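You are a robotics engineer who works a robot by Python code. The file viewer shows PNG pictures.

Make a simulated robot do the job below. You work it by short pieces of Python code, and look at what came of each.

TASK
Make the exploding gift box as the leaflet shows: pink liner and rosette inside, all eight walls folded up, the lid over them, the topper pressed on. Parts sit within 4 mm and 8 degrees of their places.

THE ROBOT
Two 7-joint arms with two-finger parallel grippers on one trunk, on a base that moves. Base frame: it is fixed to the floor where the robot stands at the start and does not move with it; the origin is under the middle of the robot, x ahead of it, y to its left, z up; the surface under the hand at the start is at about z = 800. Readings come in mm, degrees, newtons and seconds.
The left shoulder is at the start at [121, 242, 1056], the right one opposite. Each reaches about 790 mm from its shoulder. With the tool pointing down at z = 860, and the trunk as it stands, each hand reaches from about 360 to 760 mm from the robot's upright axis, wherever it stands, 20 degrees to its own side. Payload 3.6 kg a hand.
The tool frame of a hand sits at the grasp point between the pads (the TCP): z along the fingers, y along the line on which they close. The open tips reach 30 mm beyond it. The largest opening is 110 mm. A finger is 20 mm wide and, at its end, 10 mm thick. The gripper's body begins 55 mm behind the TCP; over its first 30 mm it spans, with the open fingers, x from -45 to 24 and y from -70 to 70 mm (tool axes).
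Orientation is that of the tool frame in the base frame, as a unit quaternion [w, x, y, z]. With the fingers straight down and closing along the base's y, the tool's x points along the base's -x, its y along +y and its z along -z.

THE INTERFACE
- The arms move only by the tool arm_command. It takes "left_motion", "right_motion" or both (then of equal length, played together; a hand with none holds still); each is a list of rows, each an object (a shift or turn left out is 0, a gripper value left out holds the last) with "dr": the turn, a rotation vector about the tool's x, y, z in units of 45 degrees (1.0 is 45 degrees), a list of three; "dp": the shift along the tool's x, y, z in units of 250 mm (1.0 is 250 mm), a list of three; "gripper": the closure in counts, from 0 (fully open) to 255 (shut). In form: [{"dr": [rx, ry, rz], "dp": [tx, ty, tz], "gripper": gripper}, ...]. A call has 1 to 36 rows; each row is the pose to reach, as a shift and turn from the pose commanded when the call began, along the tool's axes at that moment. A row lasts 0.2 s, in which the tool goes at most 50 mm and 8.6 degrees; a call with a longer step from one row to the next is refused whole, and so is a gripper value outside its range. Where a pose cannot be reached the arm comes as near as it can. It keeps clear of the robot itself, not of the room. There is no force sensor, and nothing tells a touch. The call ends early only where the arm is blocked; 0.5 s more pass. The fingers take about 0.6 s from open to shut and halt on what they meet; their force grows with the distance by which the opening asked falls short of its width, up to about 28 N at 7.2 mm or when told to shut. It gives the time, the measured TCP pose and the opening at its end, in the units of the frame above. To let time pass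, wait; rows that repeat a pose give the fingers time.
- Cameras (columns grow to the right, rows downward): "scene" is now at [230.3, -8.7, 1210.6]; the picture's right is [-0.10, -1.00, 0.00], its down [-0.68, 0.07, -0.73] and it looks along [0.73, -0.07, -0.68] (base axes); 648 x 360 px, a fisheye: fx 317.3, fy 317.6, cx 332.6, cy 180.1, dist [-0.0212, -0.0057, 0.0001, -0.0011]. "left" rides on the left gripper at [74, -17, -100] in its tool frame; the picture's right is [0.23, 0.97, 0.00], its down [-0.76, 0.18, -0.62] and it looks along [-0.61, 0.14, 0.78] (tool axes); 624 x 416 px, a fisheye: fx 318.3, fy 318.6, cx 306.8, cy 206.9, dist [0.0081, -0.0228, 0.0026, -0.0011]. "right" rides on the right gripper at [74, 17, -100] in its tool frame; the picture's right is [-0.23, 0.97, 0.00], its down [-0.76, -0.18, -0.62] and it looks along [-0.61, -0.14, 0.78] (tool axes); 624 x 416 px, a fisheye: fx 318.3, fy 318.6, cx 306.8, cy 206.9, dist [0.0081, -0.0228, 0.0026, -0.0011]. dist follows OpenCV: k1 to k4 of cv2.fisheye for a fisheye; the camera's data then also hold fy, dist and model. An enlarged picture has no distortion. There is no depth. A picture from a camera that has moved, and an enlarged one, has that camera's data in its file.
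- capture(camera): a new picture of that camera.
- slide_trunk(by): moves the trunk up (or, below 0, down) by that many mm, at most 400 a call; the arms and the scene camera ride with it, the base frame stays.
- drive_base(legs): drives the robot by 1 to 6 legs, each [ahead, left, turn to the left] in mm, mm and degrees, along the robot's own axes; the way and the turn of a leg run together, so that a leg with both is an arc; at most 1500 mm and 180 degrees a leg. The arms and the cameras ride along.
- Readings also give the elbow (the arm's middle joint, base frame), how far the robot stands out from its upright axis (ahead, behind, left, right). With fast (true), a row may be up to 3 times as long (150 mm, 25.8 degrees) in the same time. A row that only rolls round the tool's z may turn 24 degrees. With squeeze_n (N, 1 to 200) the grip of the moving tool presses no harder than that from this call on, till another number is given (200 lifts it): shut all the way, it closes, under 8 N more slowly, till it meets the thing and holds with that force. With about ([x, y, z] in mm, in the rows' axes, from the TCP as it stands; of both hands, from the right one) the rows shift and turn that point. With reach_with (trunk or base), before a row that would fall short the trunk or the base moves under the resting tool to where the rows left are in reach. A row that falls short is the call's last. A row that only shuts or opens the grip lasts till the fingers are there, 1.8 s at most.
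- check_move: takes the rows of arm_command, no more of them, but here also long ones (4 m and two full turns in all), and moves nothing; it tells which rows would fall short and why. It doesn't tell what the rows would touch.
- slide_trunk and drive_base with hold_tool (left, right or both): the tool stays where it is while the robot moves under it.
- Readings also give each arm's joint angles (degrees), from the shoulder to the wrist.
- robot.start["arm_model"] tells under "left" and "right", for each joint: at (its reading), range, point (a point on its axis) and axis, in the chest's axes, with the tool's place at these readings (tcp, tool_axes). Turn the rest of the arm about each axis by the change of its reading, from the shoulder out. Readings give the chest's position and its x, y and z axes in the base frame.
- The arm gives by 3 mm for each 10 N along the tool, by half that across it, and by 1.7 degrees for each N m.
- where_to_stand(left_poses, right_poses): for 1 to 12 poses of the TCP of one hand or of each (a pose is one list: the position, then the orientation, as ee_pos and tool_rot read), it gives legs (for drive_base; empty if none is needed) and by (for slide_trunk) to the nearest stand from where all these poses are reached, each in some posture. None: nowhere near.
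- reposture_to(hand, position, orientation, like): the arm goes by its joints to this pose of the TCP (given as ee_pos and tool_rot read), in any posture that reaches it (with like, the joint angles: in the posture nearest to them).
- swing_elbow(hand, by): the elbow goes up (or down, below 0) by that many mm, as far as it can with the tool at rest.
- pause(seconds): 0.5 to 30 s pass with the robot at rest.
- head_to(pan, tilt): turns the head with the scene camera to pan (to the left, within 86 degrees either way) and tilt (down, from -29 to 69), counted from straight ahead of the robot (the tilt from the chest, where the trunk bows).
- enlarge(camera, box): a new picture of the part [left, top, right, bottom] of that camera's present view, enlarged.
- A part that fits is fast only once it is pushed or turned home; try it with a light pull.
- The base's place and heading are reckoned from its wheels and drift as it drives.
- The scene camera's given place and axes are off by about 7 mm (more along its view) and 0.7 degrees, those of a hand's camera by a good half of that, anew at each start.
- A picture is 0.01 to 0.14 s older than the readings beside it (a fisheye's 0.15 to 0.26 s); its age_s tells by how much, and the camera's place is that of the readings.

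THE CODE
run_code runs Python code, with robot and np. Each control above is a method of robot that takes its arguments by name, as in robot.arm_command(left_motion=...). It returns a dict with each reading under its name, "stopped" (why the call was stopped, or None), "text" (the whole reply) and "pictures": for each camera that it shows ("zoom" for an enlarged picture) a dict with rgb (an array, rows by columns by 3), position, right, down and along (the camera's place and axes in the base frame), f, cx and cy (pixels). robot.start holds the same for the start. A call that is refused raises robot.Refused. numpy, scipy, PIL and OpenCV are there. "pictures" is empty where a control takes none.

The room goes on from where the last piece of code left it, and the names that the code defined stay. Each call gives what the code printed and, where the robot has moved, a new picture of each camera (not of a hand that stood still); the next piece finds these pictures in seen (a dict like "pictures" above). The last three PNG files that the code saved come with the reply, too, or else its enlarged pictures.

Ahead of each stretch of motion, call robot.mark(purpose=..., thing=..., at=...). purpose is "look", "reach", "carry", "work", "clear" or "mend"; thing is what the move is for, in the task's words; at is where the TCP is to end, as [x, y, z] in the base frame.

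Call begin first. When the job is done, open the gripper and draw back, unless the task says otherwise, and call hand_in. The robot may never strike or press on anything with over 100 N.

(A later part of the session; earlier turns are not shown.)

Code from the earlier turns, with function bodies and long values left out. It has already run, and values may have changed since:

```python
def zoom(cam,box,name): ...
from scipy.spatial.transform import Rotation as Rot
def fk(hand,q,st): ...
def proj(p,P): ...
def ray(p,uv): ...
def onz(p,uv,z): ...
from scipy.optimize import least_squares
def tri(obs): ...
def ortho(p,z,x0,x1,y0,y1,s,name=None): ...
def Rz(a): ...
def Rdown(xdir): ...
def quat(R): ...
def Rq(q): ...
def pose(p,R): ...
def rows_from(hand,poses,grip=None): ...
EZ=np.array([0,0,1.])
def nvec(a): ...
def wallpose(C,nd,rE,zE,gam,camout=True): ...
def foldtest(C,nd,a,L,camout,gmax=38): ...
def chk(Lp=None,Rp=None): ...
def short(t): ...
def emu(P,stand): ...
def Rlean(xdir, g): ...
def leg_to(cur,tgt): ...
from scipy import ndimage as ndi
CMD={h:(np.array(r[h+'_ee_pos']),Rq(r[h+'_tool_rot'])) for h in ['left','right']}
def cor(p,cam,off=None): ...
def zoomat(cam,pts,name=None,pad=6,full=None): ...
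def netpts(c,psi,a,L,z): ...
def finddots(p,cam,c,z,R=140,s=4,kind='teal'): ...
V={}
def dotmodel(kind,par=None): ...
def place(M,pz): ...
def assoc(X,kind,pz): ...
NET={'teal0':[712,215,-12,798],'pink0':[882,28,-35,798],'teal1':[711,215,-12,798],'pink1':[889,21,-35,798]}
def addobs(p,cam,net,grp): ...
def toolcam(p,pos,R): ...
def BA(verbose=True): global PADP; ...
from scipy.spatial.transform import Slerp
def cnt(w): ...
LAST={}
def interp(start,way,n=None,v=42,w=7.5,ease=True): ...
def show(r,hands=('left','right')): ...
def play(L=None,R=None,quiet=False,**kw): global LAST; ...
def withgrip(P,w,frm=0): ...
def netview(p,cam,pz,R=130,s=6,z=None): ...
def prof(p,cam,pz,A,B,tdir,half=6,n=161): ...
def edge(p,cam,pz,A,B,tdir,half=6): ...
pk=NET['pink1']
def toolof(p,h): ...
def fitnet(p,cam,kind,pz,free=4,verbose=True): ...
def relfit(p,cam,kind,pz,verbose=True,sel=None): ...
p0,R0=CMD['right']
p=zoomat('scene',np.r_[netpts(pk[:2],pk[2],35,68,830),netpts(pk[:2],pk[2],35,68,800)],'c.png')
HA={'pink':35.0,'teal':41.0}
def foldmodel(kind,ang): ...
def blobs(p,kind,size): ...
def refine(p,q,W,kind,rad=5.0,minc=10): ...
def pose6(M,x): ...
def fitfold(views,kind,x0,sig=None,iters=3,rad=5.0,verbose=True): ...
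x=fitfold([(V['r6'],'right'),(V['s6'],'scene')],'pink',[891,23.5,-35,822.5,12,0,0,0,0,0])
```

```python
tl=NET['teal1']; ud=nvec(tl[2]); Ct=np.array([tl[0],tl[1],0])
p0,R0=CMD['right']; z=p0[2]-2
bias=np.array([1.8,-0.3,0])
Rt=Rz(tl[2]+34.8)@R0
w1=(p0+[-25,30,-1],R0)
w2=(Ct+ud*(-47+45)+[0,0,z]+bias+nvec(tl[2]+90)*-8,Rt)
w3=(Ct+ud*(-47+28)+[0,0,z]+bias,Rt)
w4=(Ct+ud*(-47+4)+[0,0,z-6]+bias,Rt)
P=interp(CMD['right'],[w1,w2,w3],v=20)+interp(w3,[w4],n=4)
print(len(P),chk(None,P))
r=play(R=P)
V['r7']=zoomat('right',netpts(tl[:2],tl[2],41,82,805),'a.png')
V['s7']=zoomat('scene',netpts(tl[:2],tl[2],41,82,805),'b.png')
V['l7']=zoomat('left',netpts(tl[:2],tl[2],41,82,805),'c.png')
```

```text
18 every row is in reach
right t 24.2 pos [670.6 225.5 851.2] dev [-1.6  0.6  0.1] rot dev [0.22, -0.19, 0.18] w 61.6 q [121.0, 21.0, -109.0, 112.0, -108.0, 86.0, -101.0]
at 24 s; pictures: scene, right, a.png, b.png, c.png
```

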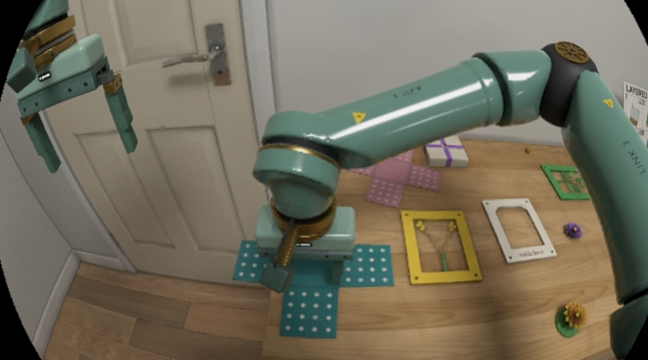

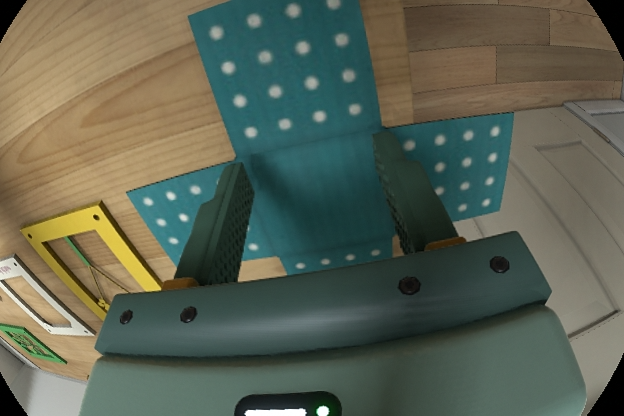

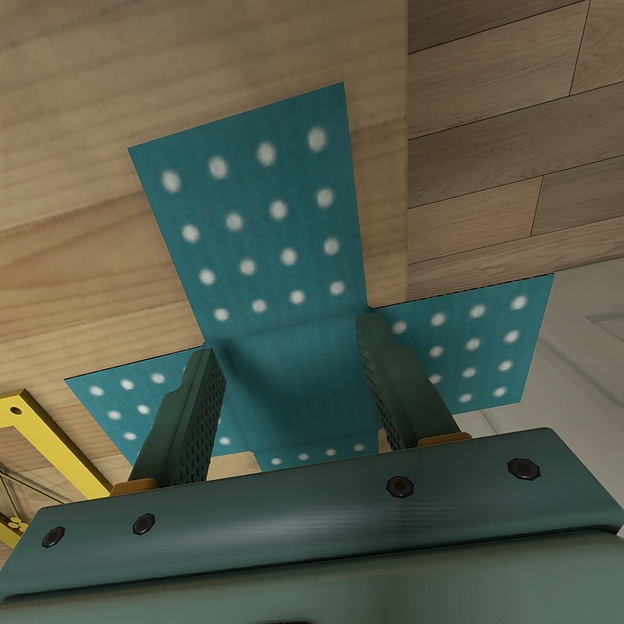

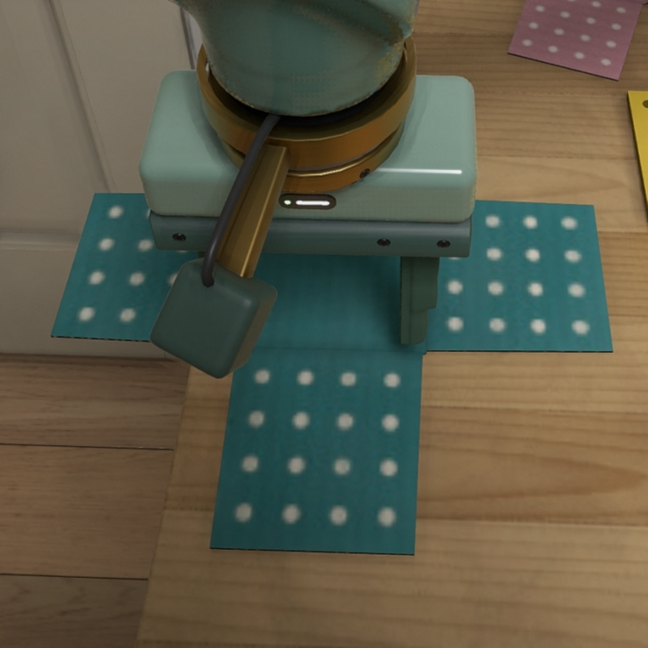

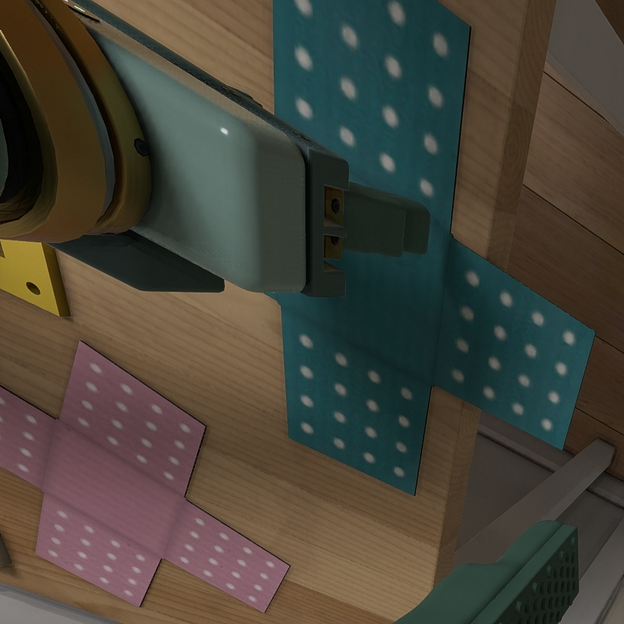

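```python
pt,Rt_=toolof(V['r6'],'right')
Rn=Rz(x[2])@Rot.from_euler('yx',[x[4],x[5]],degrees=True).as_matrix()
for sx in (-10,10):
    for sy in (-33.3,33.3):
        print(sx,sy,(Rn.T@(pt+Rt_@np.array([sx,sy,30])-x[[0,1,3]])).round(2).tolist())
V['l8']=zoomat('left',netpts((885,32),-25,36,72,801),'a.png')
V['s8']=zoomat('scene',netpts((885,32),-25,36,72,801),'b.png')
ortho(cor(V['l8'],'left'),801,740,1020,-110,170,2.5,'c.png')
X,uv=finddots(V['l8'],'left',(885,32),801,kind='pink'); print(len(X),X.mean(0))
print('teal',relfit(V['r7'],'right','teal',NET['teal1'])[0])
```

```text
-10 -33.3 [-42.48, -34.04, -0.42]
-10 33.3 [-42.36, 32.56, -0.31]
10 -33.3 [-62.07, -33.99, -4.48]
10 33.3 [-61.95, 32.61, -4.37]
64 [908.8  23.9 801. ]
rel teal right n 39 rms 0.11 | net(cmd frame) [712.4, 216.69, 800.37] [-12.03, 0.19, -0.01] | tips in net [-40.88, -0.14, 20.57] | world [711.2, 216.69, -12.07, 802.27, 0.01, 0.05]
teal [712.4 216.7 800.4]
at 24 s; pictures: a.png, b.png, c.png
```

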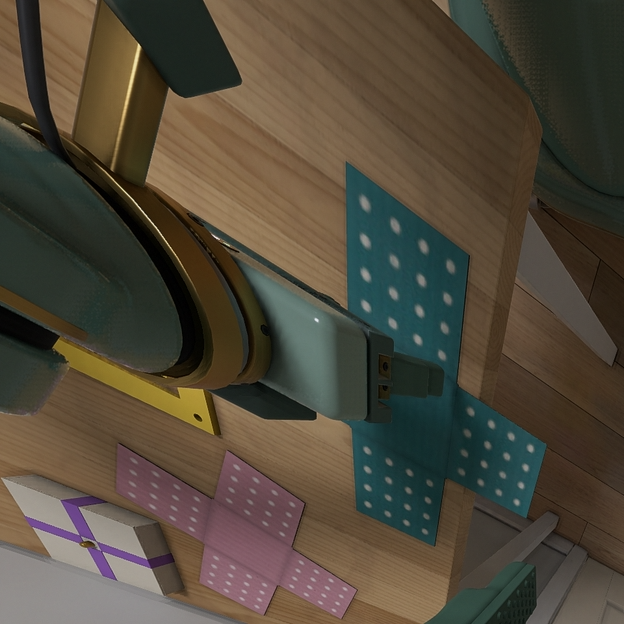

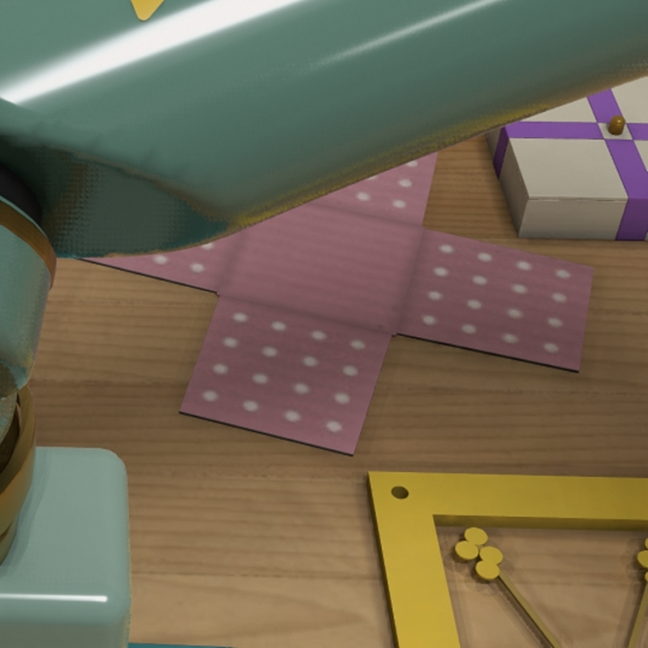

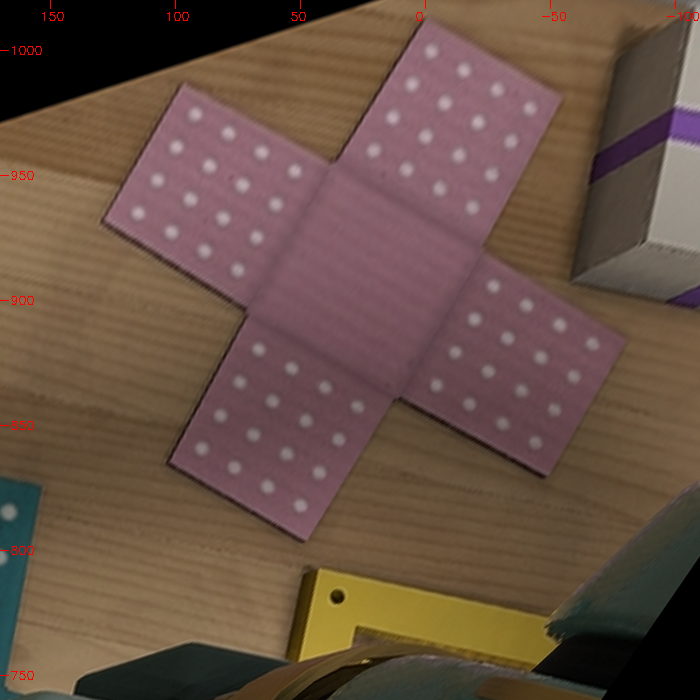

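```python
pk=fitnet(V['l8'],'left','pink',[908.8,23.9,-30.5,801],free=3); pk2=fitnet(V['s8'],'scene','pink',pk,free=3)
pk=(pk+pk2)/2; NET['pink2']=pk
xd=pk[2]+180; G=np.array([pk[0],pk[1],0])+nvec(xd)*49+[2.0,-0.3,0]
robot.mark(purpose="mend",thing="pink liner",at=[G[0],G[1],830])
p0,R0=CMD['right']
P=withgrip(interp(CMD['right'],[(p0+[20,-18,16],R0),(G+[-8,8,862],Rdown(xd)),(G+[0,0,834.5],Rdown(xd))]),74)
print(len(P),chk(None,P))
r=play(R=P,squeeze_n=12)
V['r9']=zoomat('right',netpts(pk[:2],pk[2],35,68,801),'a.png')
pc,Rc=relfit(V['r9'],'right','pink',pk)
```

```text
fit pink left [908.87, 23.89, -30.0, 801.0] n 64 rms 0.21
fit pink scene [907.68, 23.69, -30.02, 801.0] n 37 rms 0.07
9 every row is in reach
right t 26.5 pos [867.1  48.9 836.4] dev [-0.7  0.9  1.9] rot dev [0.03, 0.11, -0.26] w 73.8 q [117.0, 32.0, -116.0, 72.0, -100.0, 89.0, -136.0]
rel pink right n 27 rms 0.07 | net(cmd frame) [909.08, 23.29, 799.32] [-30.23, -0.24, 0.04] | tips in net [-48.06, 0.6, 5.33] | world [907.02, 23.66, -30.52, 802.17, 0.2, 0.02]
at 26 s; pictures: scene, right, a.png
```

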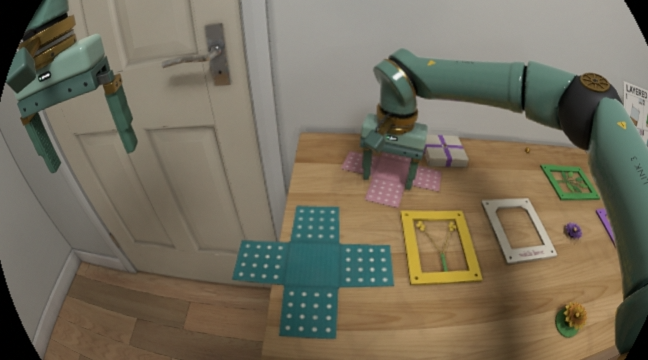

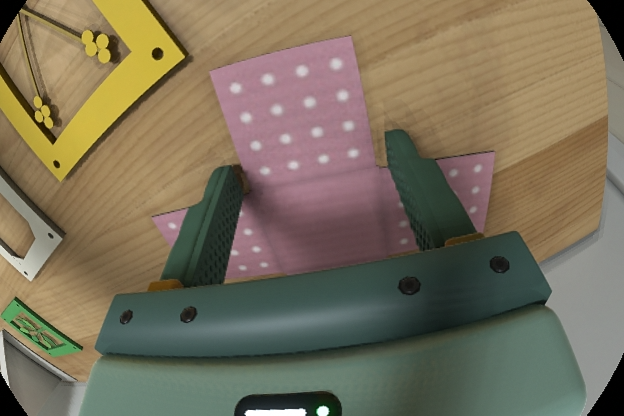

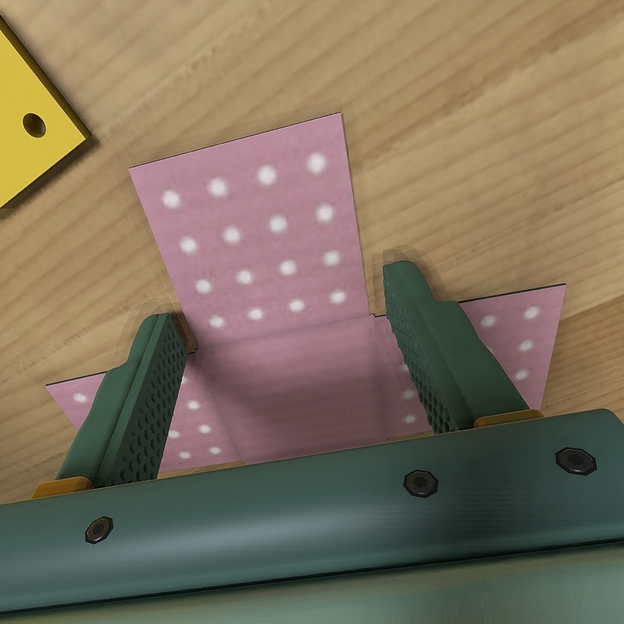

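```python
tp=pc+Rc@np.array([-48,0,27.3]); tR=Rc@Rdown(180)
P=interp(CMD['right'],[(tp,tR)],n=3); P+= [(tp,tR),(tp,tR,255)]
r=play(R=P,squeeze_n=12)
V['r10']=zoomat('right',netpts(pk[:2],pk[2],35,68,801),'a.png')
pc,Rc=relfit(V['r10'],'right','pink',pk)
p=zoomat('right',place(np.array([[-62,26,0],[-62,44,0],[-36,26,0],[-36,44,0]]),pk),'b.png')
```

```text
right t 28.2 pos [866.4  47.3 829.3] dev [-1.1 -0.1  2.8] rot dev [-0.27, -0.18, -0.04] w 66.3 q [117.0, 32.0, -116.0, 72.0, -101.0, 88.0, -135.0]
rel pink right n 26 rms 0.08 | net(cmd frame) [909.77, 23.87, 797.85] [-30.07, -0.11, 0.29] | tips in net [-48.29, -0.71, -1.42] | world [908.61, 23.28, -30.29, 800.85, 0.07, -0.04]
at 28 s; pictures: scene, right, a.png, b.png
```

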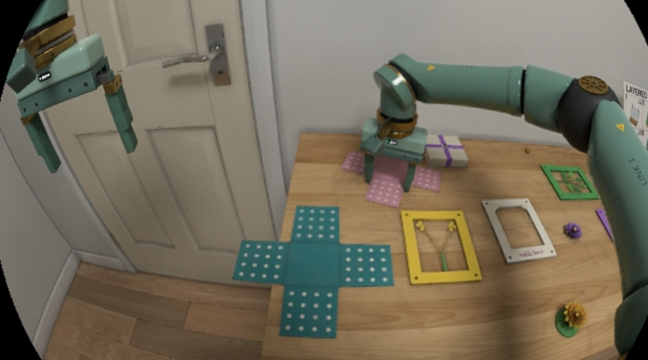

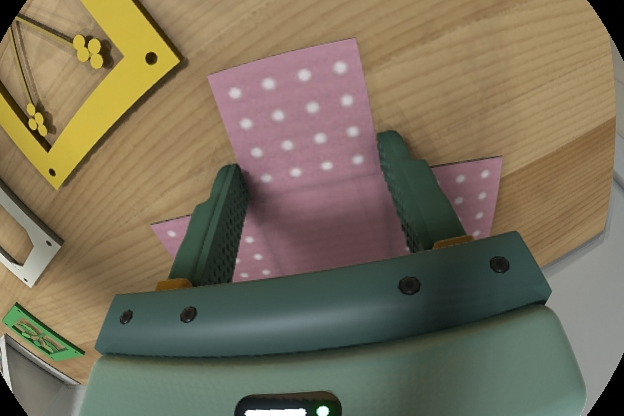

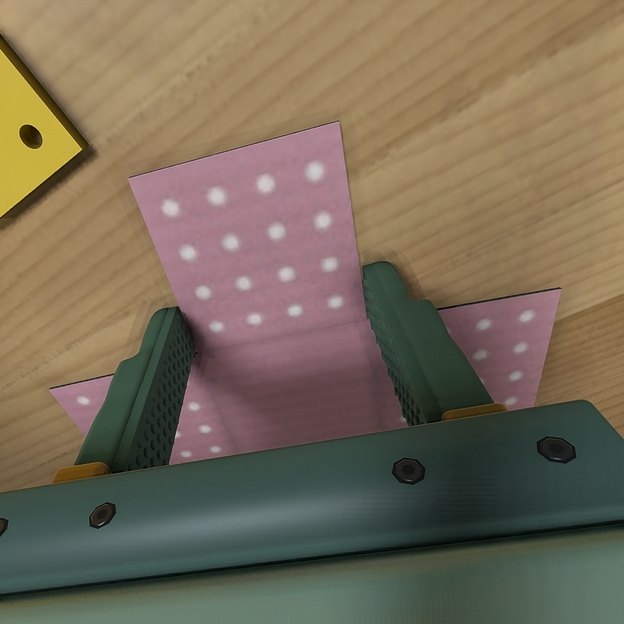

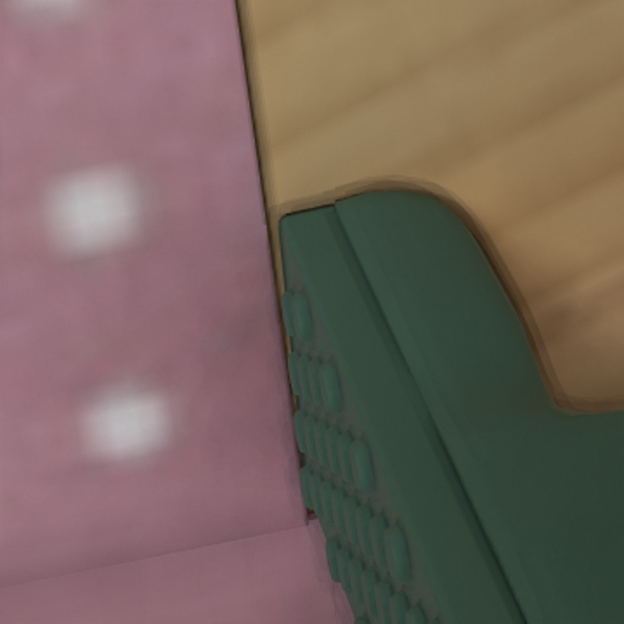

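```python
robot.mark(purpose="carry",thing="pink liner",at=[666,226,831])
p0,R0=CMD['right']
def holdpose(c,psi,z,u=-48.3):
    return (np.array([c[0],c[1],z])+nvec(psi)*u+nvec(psi+90)*-0.7+[1.2,-0.3,0], Rz(psi+30.2)@R0)
w=holdpose((903,82),-19,828.3)
P=interp(CMD['right'],[w],v=22)
r=play(R=P)
pk=np.array([903,82,-19,801.])
V['r11']=zoomat('right',netpts(pk[:2],pk[2],35,68,801),'a.png')
pc,Rc=relfit(V['r11'],'right','pink',pk)
```

```text
right t 29.5 pos [857.5  96.1 830. ] dev [-0.8 -0.7  1.7] rot dev [-0.25, -0.1, -0.19] w 66.3 q [116.0, 27.0, -115.0, 73.0, -101.0, 87.0, -140.0]
rel pink right n 26 rms 0.08 | net(cmd frame) [904.52, 81.5, 799.75] [-19.21, -0.14, 0.29] | tips in net [-48.57, -0.72, -1.42] | world [905.25, 79.44, -19.54, 801.64, 0.06, -0.07]
at 29 s; pictures: scene, right, a.png
```

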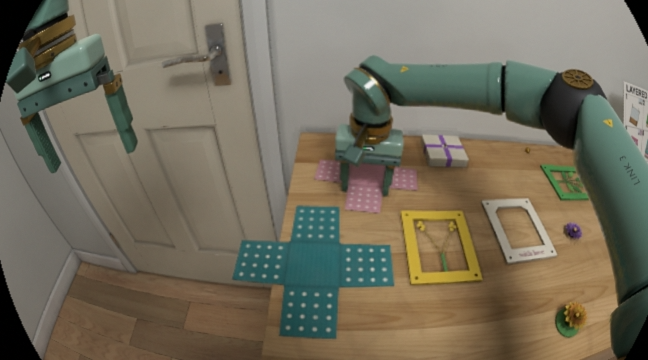

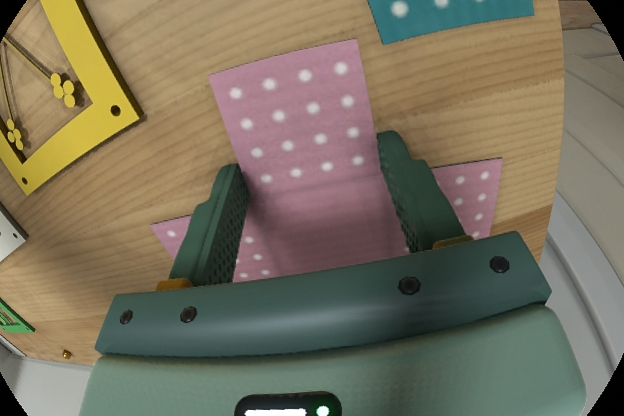

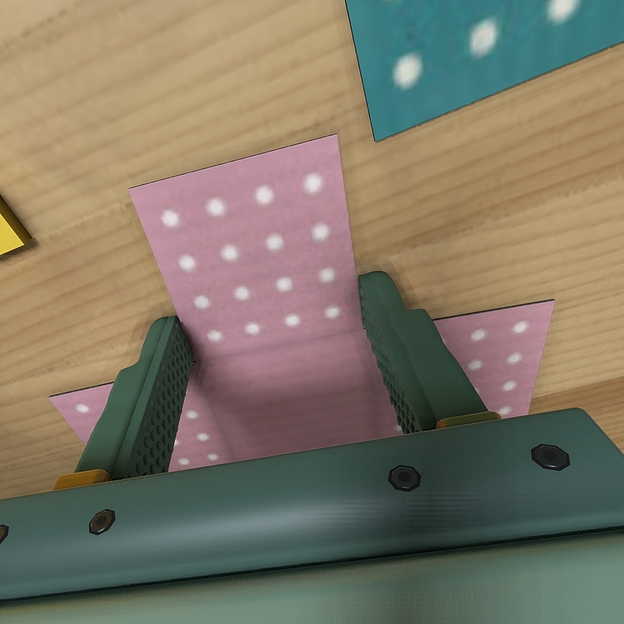

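```python
def holdpose2(c,psi,z):
    return (np.array([c[0],c[1],z])+nvec(psi)*-48.7+nvec(psi+90)*-0.7, Rz(psi+19.2)@R11)
p11,R11=CMD['right']
a0=(p11+[0,2,4.6],R11)
P=[a0]+interp(a0,[holdpose2((850,165),-12,834.0),holdpose2((780,202.3),-12,834),holdpose2((712.4,216.7),-12,833.6)],v=30)
print(len(P),chk(None,P))
r=play(R=P)
V['r12']=zoomat('right',netpts(tl[:2],tl[2],41,82,803),'a.png')
V['s12']=zoomat('scene',netpts(tl[:2],tl[2],41,82,803),'b.png')
V['l12']=zoomat('left',netpts(tl[:2],tl[2],41,82,803),'c.png')
```

```text
11 every row is in reach
right t 32.1 pos [663.3 225.3 834.8] dev [-1.3 -0.8  1.2] rot dev [0.09, -0.04, -0.1] w 66.3 q [119.0, 20.0, -109.0, 112.0, -110.0, 85.0, -99.0]
at 32 s; pictures: scene, right, a.png, b.png, c.png
```

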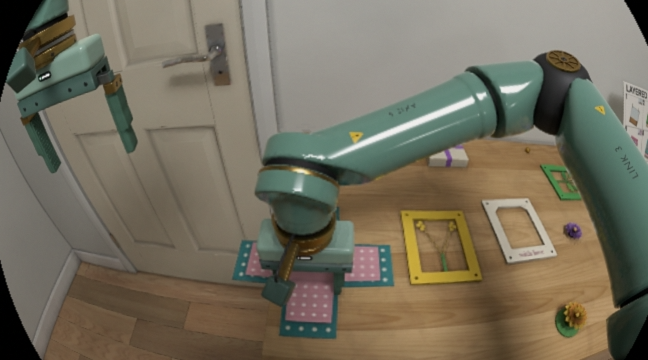

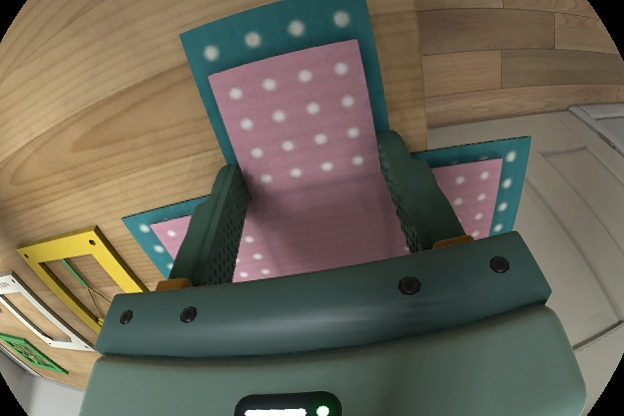

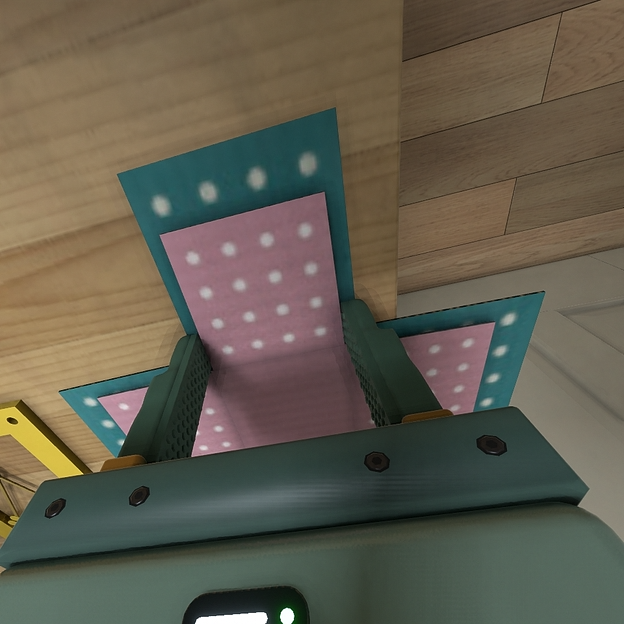

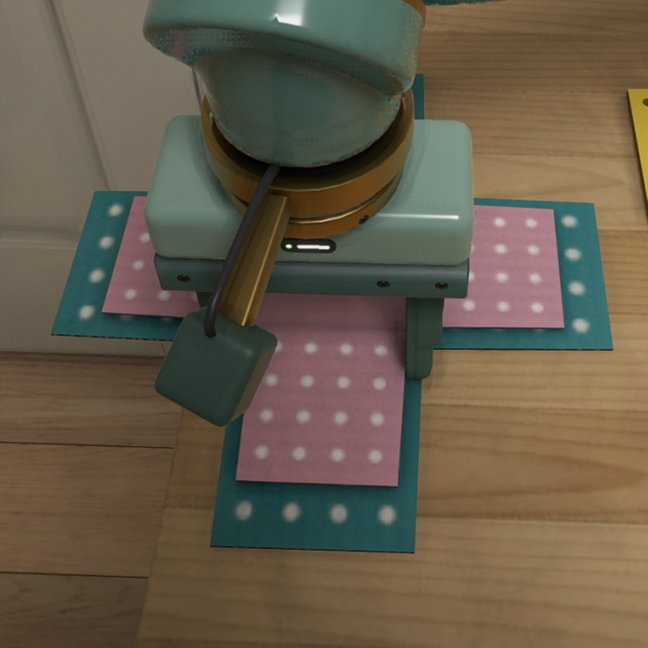

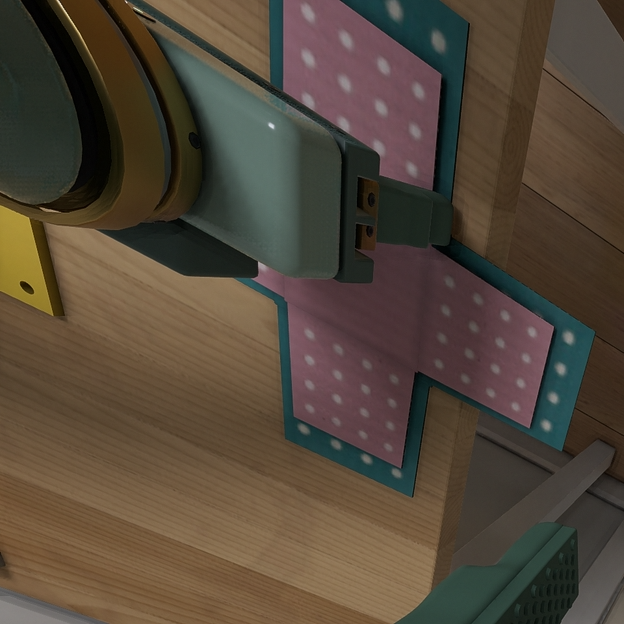

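```python
def both(p,cam,zp=805,t0=None,k0=None,angp=(0,0,0,0),angt=(0,0,0,0),tilt=2):
    t0=tl if t0 is None else t0; k0=t0 if k0 is None else k0
    xp=fitfold([(p,cam)],'pink',np.r_[k0[0],k0[1],k0[2],zp,0,0,angp],sig=[9,9,9,9,tilt,tilt,.01,.01,.01,.01],rad=5)
    xt=fitfold([(p,cam)],'teal',np.r_[t0[0],t0[1],t0[2],801.3,0,0,angt],sig=[9,9,9,9,.05,.05,.01,.01,.01,.01],rad=5.5)
    d=Rz(-xt[2])@(xp[[0,1,3]]-xt[[0,1,3]]); print(cam,'pink in teal frame',d.round(2).tolist(),round(xp[2]-xt[2],2))
    return xp,xt
xp,xt=both(V['r12'],'right'); both(V['s12'],'scene'); both(V['l12'],'left')
relfit(V['r12'],'right','pink',np.r_[tl[:3],805]);
```

```text
pink pose [710.75, 216.47, -12.32, 804.93, 0.46, 0.41] walls [0.0, 0.0, -0.0, 0.0] n [[0, 4, 15, 2]] med res 0.04 shift []
teal pose [709.5, 217.01, -12.02, 802.11, 0.01, 0.07] walls [-0.0, 0.0, 0.0, -0.0] n [[0, 4, 4, 3]] med res 0.04 shift []
right pink in teal frame [1.33, -0.27, 2.83] -0.3
pink pose [713.67, 215.92, -12.21, 803.95, 0.36, 0.33] walls [-0.0, 0.0, 0.0, 0.0] n [[0, 3, 16, 8]] med res 0.04 shift []
teal pose [711.31, 216.38, -11.94, 801.52, 0.01, 0.02] walls [-0.0, 0.0, 0.0, -0.0] n [[0, 4, 4, 4]] med res 0.03 shift []
scene pink in teal frame [2.4, 0.03, 2.43] -0.27
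pink pose [714.99, 216.4, -12.34, 803.65, 0.75, 0.27] walls [-0.0, -0.0, -0.0, 0.0] n [[16, 16, 9, 0]] med res 0.06 shift []
teal pose [712.83, 217.02, -11.97, 801.27, -0.0, -0.01] walls [0.0, -0.0, 0.0, 0.0] n [[4, 4, 0, 0]] med res 0.02 shift []
left pink in teal frame [2.24, -0.16, 2.38] -0.37
rel pink right n 25 rms 0.07 | net(cmd frame) [712.4, 216.69, 804.62] [-12.05, 0.39, 0.43] | tips in net [-48.59, -0.66, -1.42] | world [710.73, 216.5, -12.31, 804.9, 0.52, 0.46]
at 32 s; pictures: none, as the robot has not moved
```

```python
p0,R0=CMD['right']; R1=Rz(0.3)@R0; p1=p0+ud*-2.0+nvec(tl[2]+90)*-0.1
r=play(R=[(p1,R1),(p1-[0,0,0.6],R1),(p1-[0,0,1.0],R1)])
V['r13']=zoomat('right',netpts(tl[:2],tl[2],41,82,803),'a.png')
V['s13']=zoomat('scene',netpts(tl[:2],tl[2],41,82,803),'b.png')
both(V['r13'],'right',803.5); both(V['s13'],'scene',803)
V['ros_s1']=zoomat('scene',[[460,-190,800],[520,-130,840],[460,-130,800],[520,-190,840]],'c.png')
```

```text
right t 33.0 pos [661.4 225.8 834. ] dev [-1.2 -0.7  1.4] rot dev [-0.01, 0.08, 0.05] w 66.3 q [119.0, 20.0, -109.0, 112.0, -110.0, 85.0, -99.0]
pink pose [709.9, 216.49, -11.75, 804.57, 0.58, 0.38] walls [0.0, 0.0, -0.0, 0.0] n [[0, 4, 15, 2]] med res 0.04 shift []
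teal pose [712.05, 215.94, -11.97, 801.78, 0.07, 0.08] walls [-0.0, 0.0, 0.0, -0.0] n [[1, 4, 4, 3]] med res 0.08 shift []
right pink in teal frame [-2.22, 0.1, 2.79] 0.22
pink pose [709.18, 217.15, -11.71, 804.16, 0.5, 0.3] walls [0.0, 0.0, 0.0, 0.0] n [[0, 3, 15, 8]] med res 0.04 shift []
teal pose [711.16, 216.52, -11.94, 801.76, -0.02, 0.01] walls [-0.0, 0.0, -0.0, 0.0] n [[0, 4, 4, 4]] med res 0.05 shift []
scene pink in teal frame [-2.07, 0.2, 2.39] 0.23
at 33 s; pictures: scene, a.png, b.png, c.png
```

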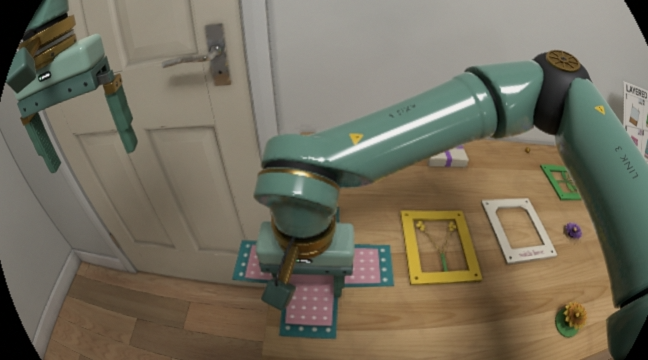

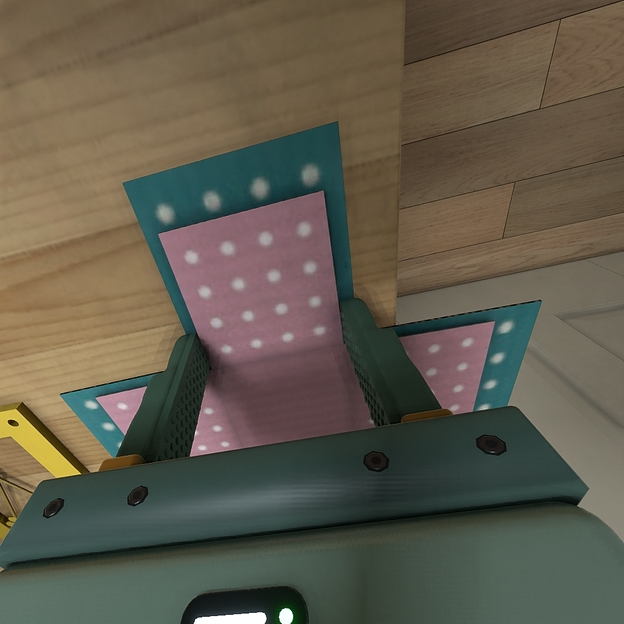

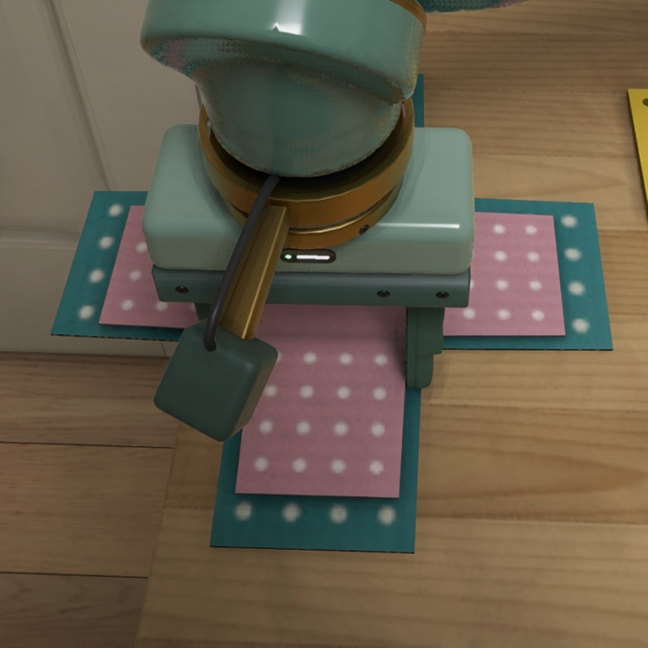

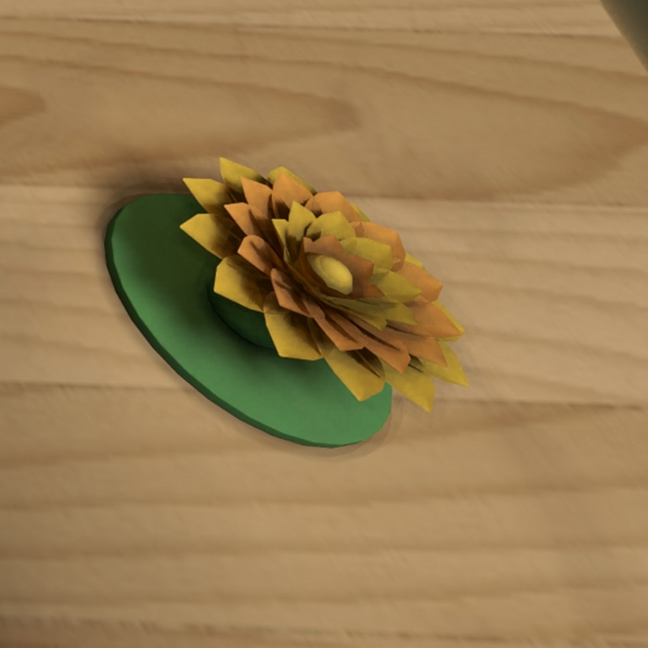

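```python
p0,R0=CMD['right']; R1=Rz(-0.15)@R0; p1=p0+ud*2.0+nvec(tl[2]+90)*-0.05
r=play(R=[(p1,R1),(p1-[0,0,0.6],R1),(p1-[0,0,1.0],R1)])
robot.mark(purpose="clear",thing="pink liner",at=[p1[0],p1[1],880])
p1=CMD['right'][0]
r=play(R=[(p1,R1,cnt(76)),(p1+[0,0,10],R1),(p1+[0,0,35],R1),(p1+[0,0,48],R1),(p1+[0,0,50],R1)],squeeze_n=12)
V['r14']=zoomat('right',netpts(tl[:2],tl[2],41,82,803),'a.png')
V['s14']=zoomat('scene',netpts(tl[:2],tl[2],41,82,803),'b.png')
V['l14']=zoomat('left',netpts(tl[:2],tl[2],41,82,803),'c.png')
both(V['r14'],'right',802.5,tilt=.05); both(V['s14'],'scene',802.5,tilt=.05);both(V['l14'],'left',802.5,tilt=.05)
q=cor(V['ros_s1'],'scene')
print([onz(q,uv,802) for uv in [(105,245),(150,193),(330,443),(390,400),(200,382)]]); print([onz(q,(330,273),z) for z in (825,830,835)])
```

```text
right t 33.7 pos [663.3 226.1 832.5] dev [-1.3  0.1  0.9] rot dev [-0.01, 0.08, 0.2] w 66.3 q [118.0, 20.0, -110.0, 112.0, -110.0, 85.0, -99.0]
right t 35.4 pos [663.6 225.6 881.8] dev [-1.  -0.4  0.2] rot dev [-0.02, -0.03, -0.25] w 76.3 q [124.0, 22.0, -106.0, 112.0, -105.0, 90.0, -102.0]
pink pose [710.96, 216.43, -11.88, 804.07, 0.01, 0.02] walls [-0.0, 0.0, -0.0, 0.0] n [[12, 5, 16, 7]] med res 0.04 shift []
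teal pose [711.49, 216.89, -11.99, 802.62, 0.0, 0.04] walls [-0.0, 0.0, 0.0, -0.0] n [[0, 4, 4, 2]] med res 0.03 shift []
right pink in teal frame [-0.42, -0.56, 1.45] 0.11
pink pose [710.85, 216.27, -11.73, 803.09, -0.01, 0.02] walls [-0.0, 0.0, -0.0, 0.0] n [[0, 1, 16, 9]] med res 0.03 shift []
teal pose [711.38, 216.56, -11.94, 801.47, 0.02, 0.02] walls [-0.0, 0.0, 0.0, -0.0] n [[0, 4, 4, 4]] med res 0.03 shift []
scene pink in teal frame [-0.47, -0.39, 1.62] 0.21
pink pose [712.36, 216.67, -11.86, 802.57, 0.14, -0.03] walls [-0.0, -0.0, 0.0, 0.0] n [[16, 16, 12, 0]] med res 0.07 shift []
teal pose [712.79, 217.12, -11.99, 801.09, -0.0, -0.01] walls [0.0, -0.0, 0.0, 0.0] n [[4, 4, 0, 0]] med res 0.01 shift []
left pink in teal frame [-0.33, -0.53, 1.48] 0.13
[array([ 506.7, -141.3,  802. ]), array([ 515.1, -163.4,  802. ]), array([ 461.9, -156.1,  802. ]), array([ 466.5, -178.3,  802. ]), array([ 477.5, -137.7,  802. ])]
[array([ 488.4, -167.2,  825. ]), array([ 487.8, -162.1,  830. ]), array([ 487.1, -157. ,  835. ])]
at 35 s; pictures: scene, right, a.png, b.png, c.png
```

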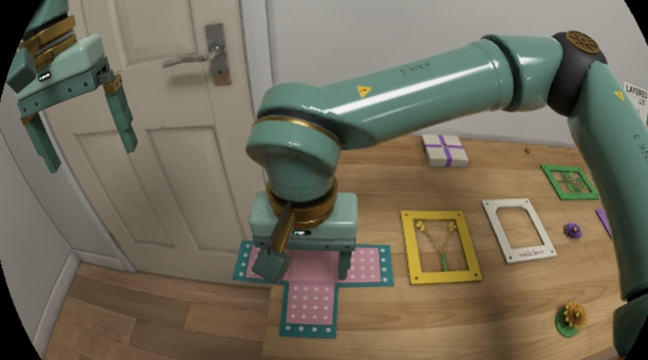

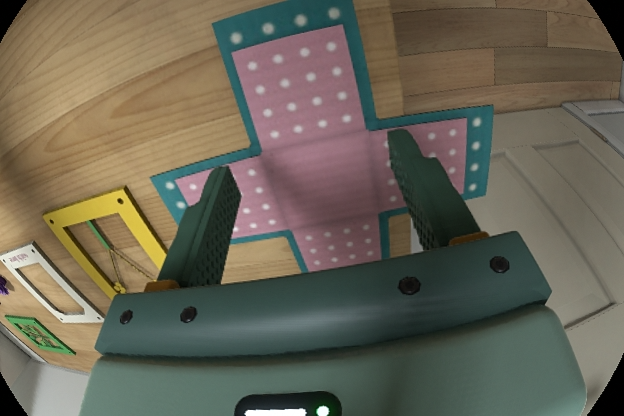

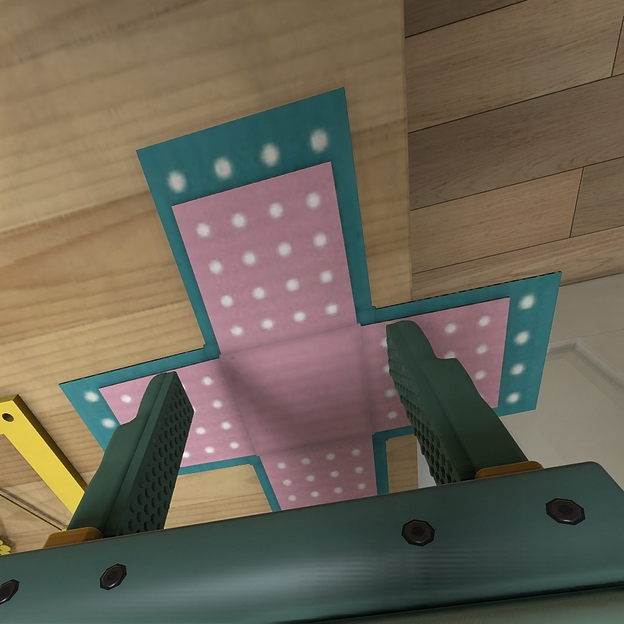

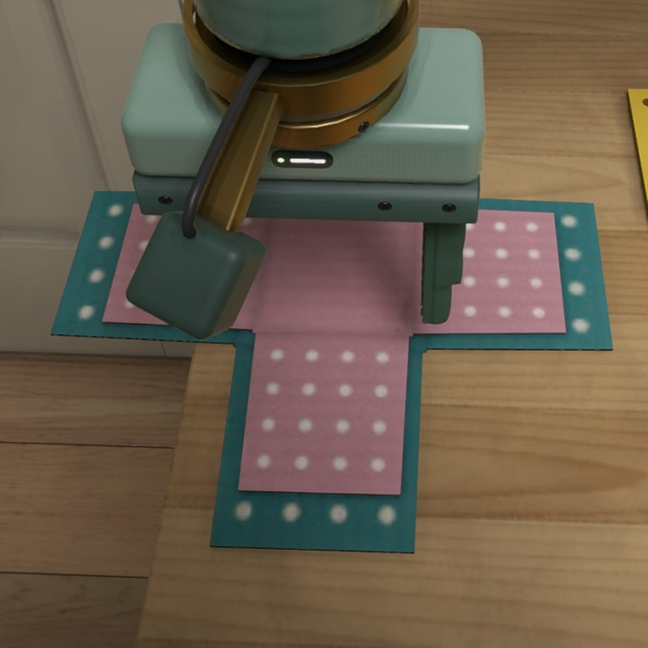

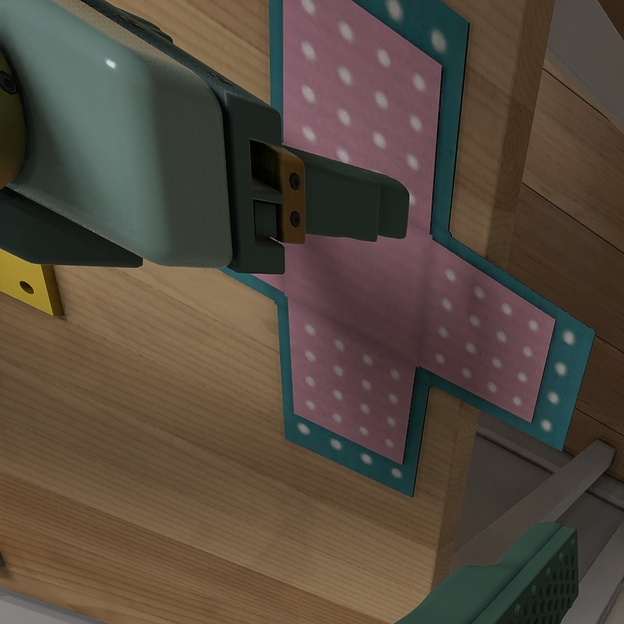

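```python
def settle(P,f=0.85):
    return P
def interp(start,way,n=None,v=42,w=7.5,ease=True):
    P=[start]+[(np.array(x[0],float),x[1]) for x in way]
    c=[max(np.linalg.norm(b[0]-a[0])/v,np.degrees(Rot.from_matrix(a[1].T@b[1]).magnitude())/w,1e-4) for a,b in zip(P,P[1:])]
    s=np.r_[0,np.cumsum(c)]; T=s[-1]
    m=n or int(np.ceil(T+(2.2 if ease else 0)))
    wt=np.ones(m)
    if ease and m>2:
        wt[0]=0.55; wt[-1]=0.3
        if m>4: wt[-1]=0.06; wt[-2]=0.4; wt[-3]=0.8
    t=np.minimum(np.cumsum(wt)/wt.sum()*T,T)
    sl=Slerp(s,Rot.from_matrix([x[1] for x in P])); pp=np.array([x[0] for x in P])
    return [(np.array([np.interp(u,s,pp[:,k]) for k in range(3)]),sl(u).as_matrix()) for u in t]
RC=np.array([488,-161,823.]); Rr=Rlean(130,13)
robot.mark(purpose="reach",thing="rosette",at=(RC-18*Rr[:,2]).tolist())
P=withgrip(interp(CMD['right'],[([650,40,900],Rlean(150,6)),([590,-100,905],Rlean(135,12)),(RC-62*Rr[:,2],Rr)]),76)
print(len(P),chk(None,P+[(RC-18*Rr[:,2],Rr)]))
r=play(R=P)
V['ros_r2']=zoomat('right',[RC+[dx,dy,dz] for dx in (-35,35) for dy in (-35,35) for dz in (-23,10)],'a.png')
V['ros_s2']=zoomat('scene',[RC+[dx,dy,dz] for dx in (-35,35) for dy in (-35,35) for dz in (-23,40)],'b.png')
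```

```text
14 every row is in reach
right t 38.7 pos [ 497.  -171.9  882.8] dev [ 0.  -0.2 -0.6] rot dev [0.19, 0.08, 0.11] w 76.3 q [126.0, 119.0, -102.0, 136.0, -128.0, 132.0, -153.0]
at 39 s; pictures: scene, right, a.png, b.png
```

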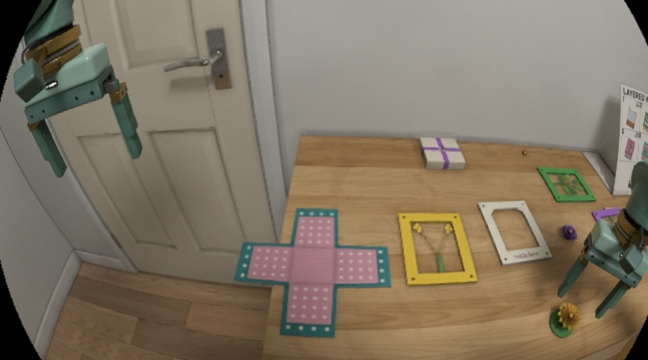

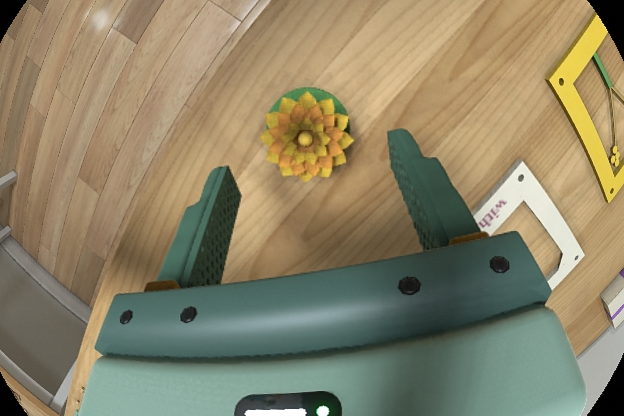

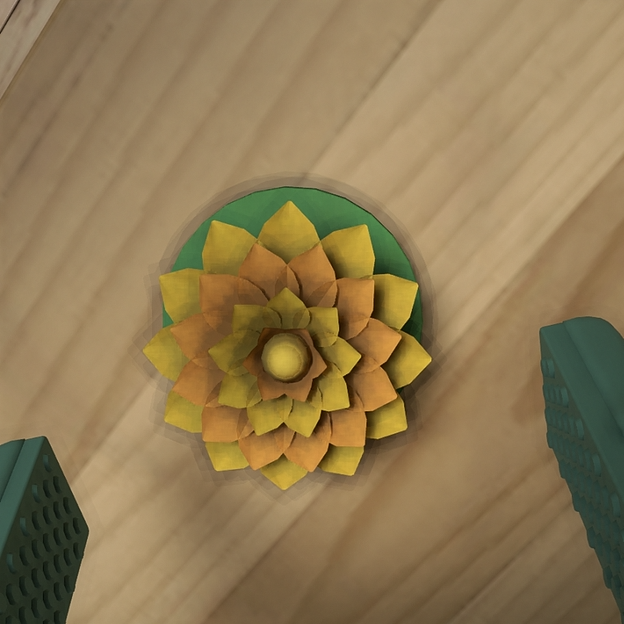

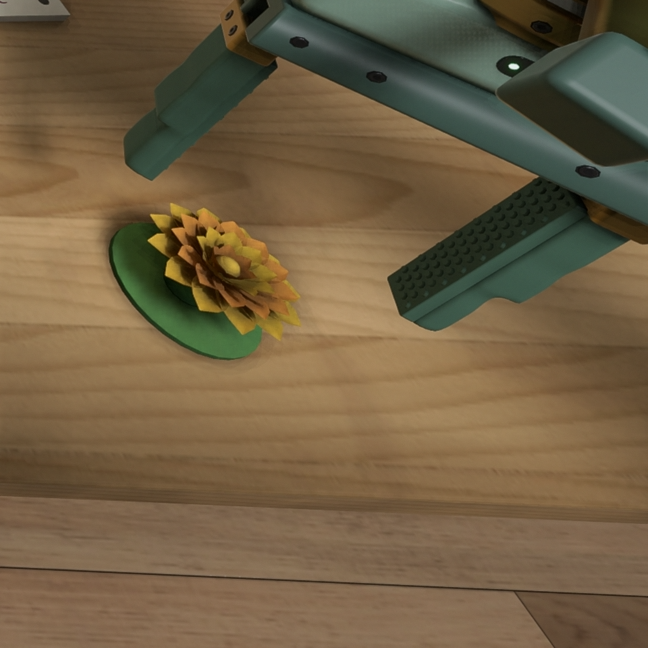

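```python
qr=cor(V['ros_r2'],'right'); qs=cor(V['ros_s2'],'scene')
print(tri([(qr,(285,357)),(qs,(230,266))]))
pet=[(290,201),(367,224),(417,283),(432,360),(407,427),(354,475),(286,491),(215,470),(164,420),(141,351),(160,276),(214,220)]
def circ(P):
    P=np.array(P)[:,:2]; A=np.c_[2*P,np.ones(len(P))]; s=np.linalg.lstsq(A,(P**2).sum(1),rcond=None)[0]; return s[:2].round(2).tolist(),round(np.sqrt(s[2]+s[0]**2+s[1]**2),2)
for z in (816,820,824,828): print(z,circ([onz(qr,uv,z) for uv in pet]),circ([onz(qs,uv,z) for uv in [(171,203),(150,214),(147,240),(164,275),(199,310),(242,335),(281,341),(301,324)]]))
print(circ([onz(qr,uv,802) for uv in [(163,315),(172,268),(220,208),(290,186),(360,204),(410,262),(423,320)]]))
print(LAST['chest position'],LAST['trunk travel left (down, up)'],LAST['left_ee_pos'],LAST['right_elbow'])
```

```text
(array([ 488.5, -165. ,  822.7]), array([1.7, 1.7]))
816 ([487.25, -166.28], np.float64(28.08)) ([490.98, -167.0], np.float64(26.98))
820 ([486.99, -165.34], np.float64(27.47)) ([490.43, -163.09], np.float64(26.71))
824 ([486.73, -164.4], np.float64(26.86)) ([489.89, -159.17], np.float64(26.45))
828 ([486.47, -163.46], np.float64(26.26)) ([489.34, -155.26], np.float64(26.19))
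([486.45, -163.43], np.float64(26.68))
[308.3, 245.1, 1071.1] [-174.0, 589.0] [713.4, 468.2, 1077.8] [250.6, -287.9, 1014.6]
at 39 s; pictures: none, as the robot has not moved
```

```python
RC=np.array([487,-164,817.]); g=RC-21.5*Rr[:,2]; print(g)
P=interp(CMD['right'],[(g,Rr)],v=22); P=withgrip(P,66)+[(g,Rr,255)]
r=play(R=P,squeeze_n=10)
V['ros_r3']=zoomat('right',[RC+[dx,dy,dz] for dx in (-35,35) for dy in (-35,35) for dz in (-17,10)],'a.png')
V['ros_s3']=zoomat('scene',[RC+[dx,dy,dz] for dx in (-35,35) for dy in (-35,35) for dz in (-17,30)],'b.png')
```

```text
[ 490.1 -167.7  837.9]
right t 41.8 pos [ 488.7 -168.3  836.4] dev [-1.4 -0.6 -1.5] rot dev [0.25, -0.07, 0.09] w 50.8 q [126.0, 122.0, -112.0, 138.0, -130.0, 123.0, -149.0]
at 42 s; pictures: scene, right, a.png, b.png
```

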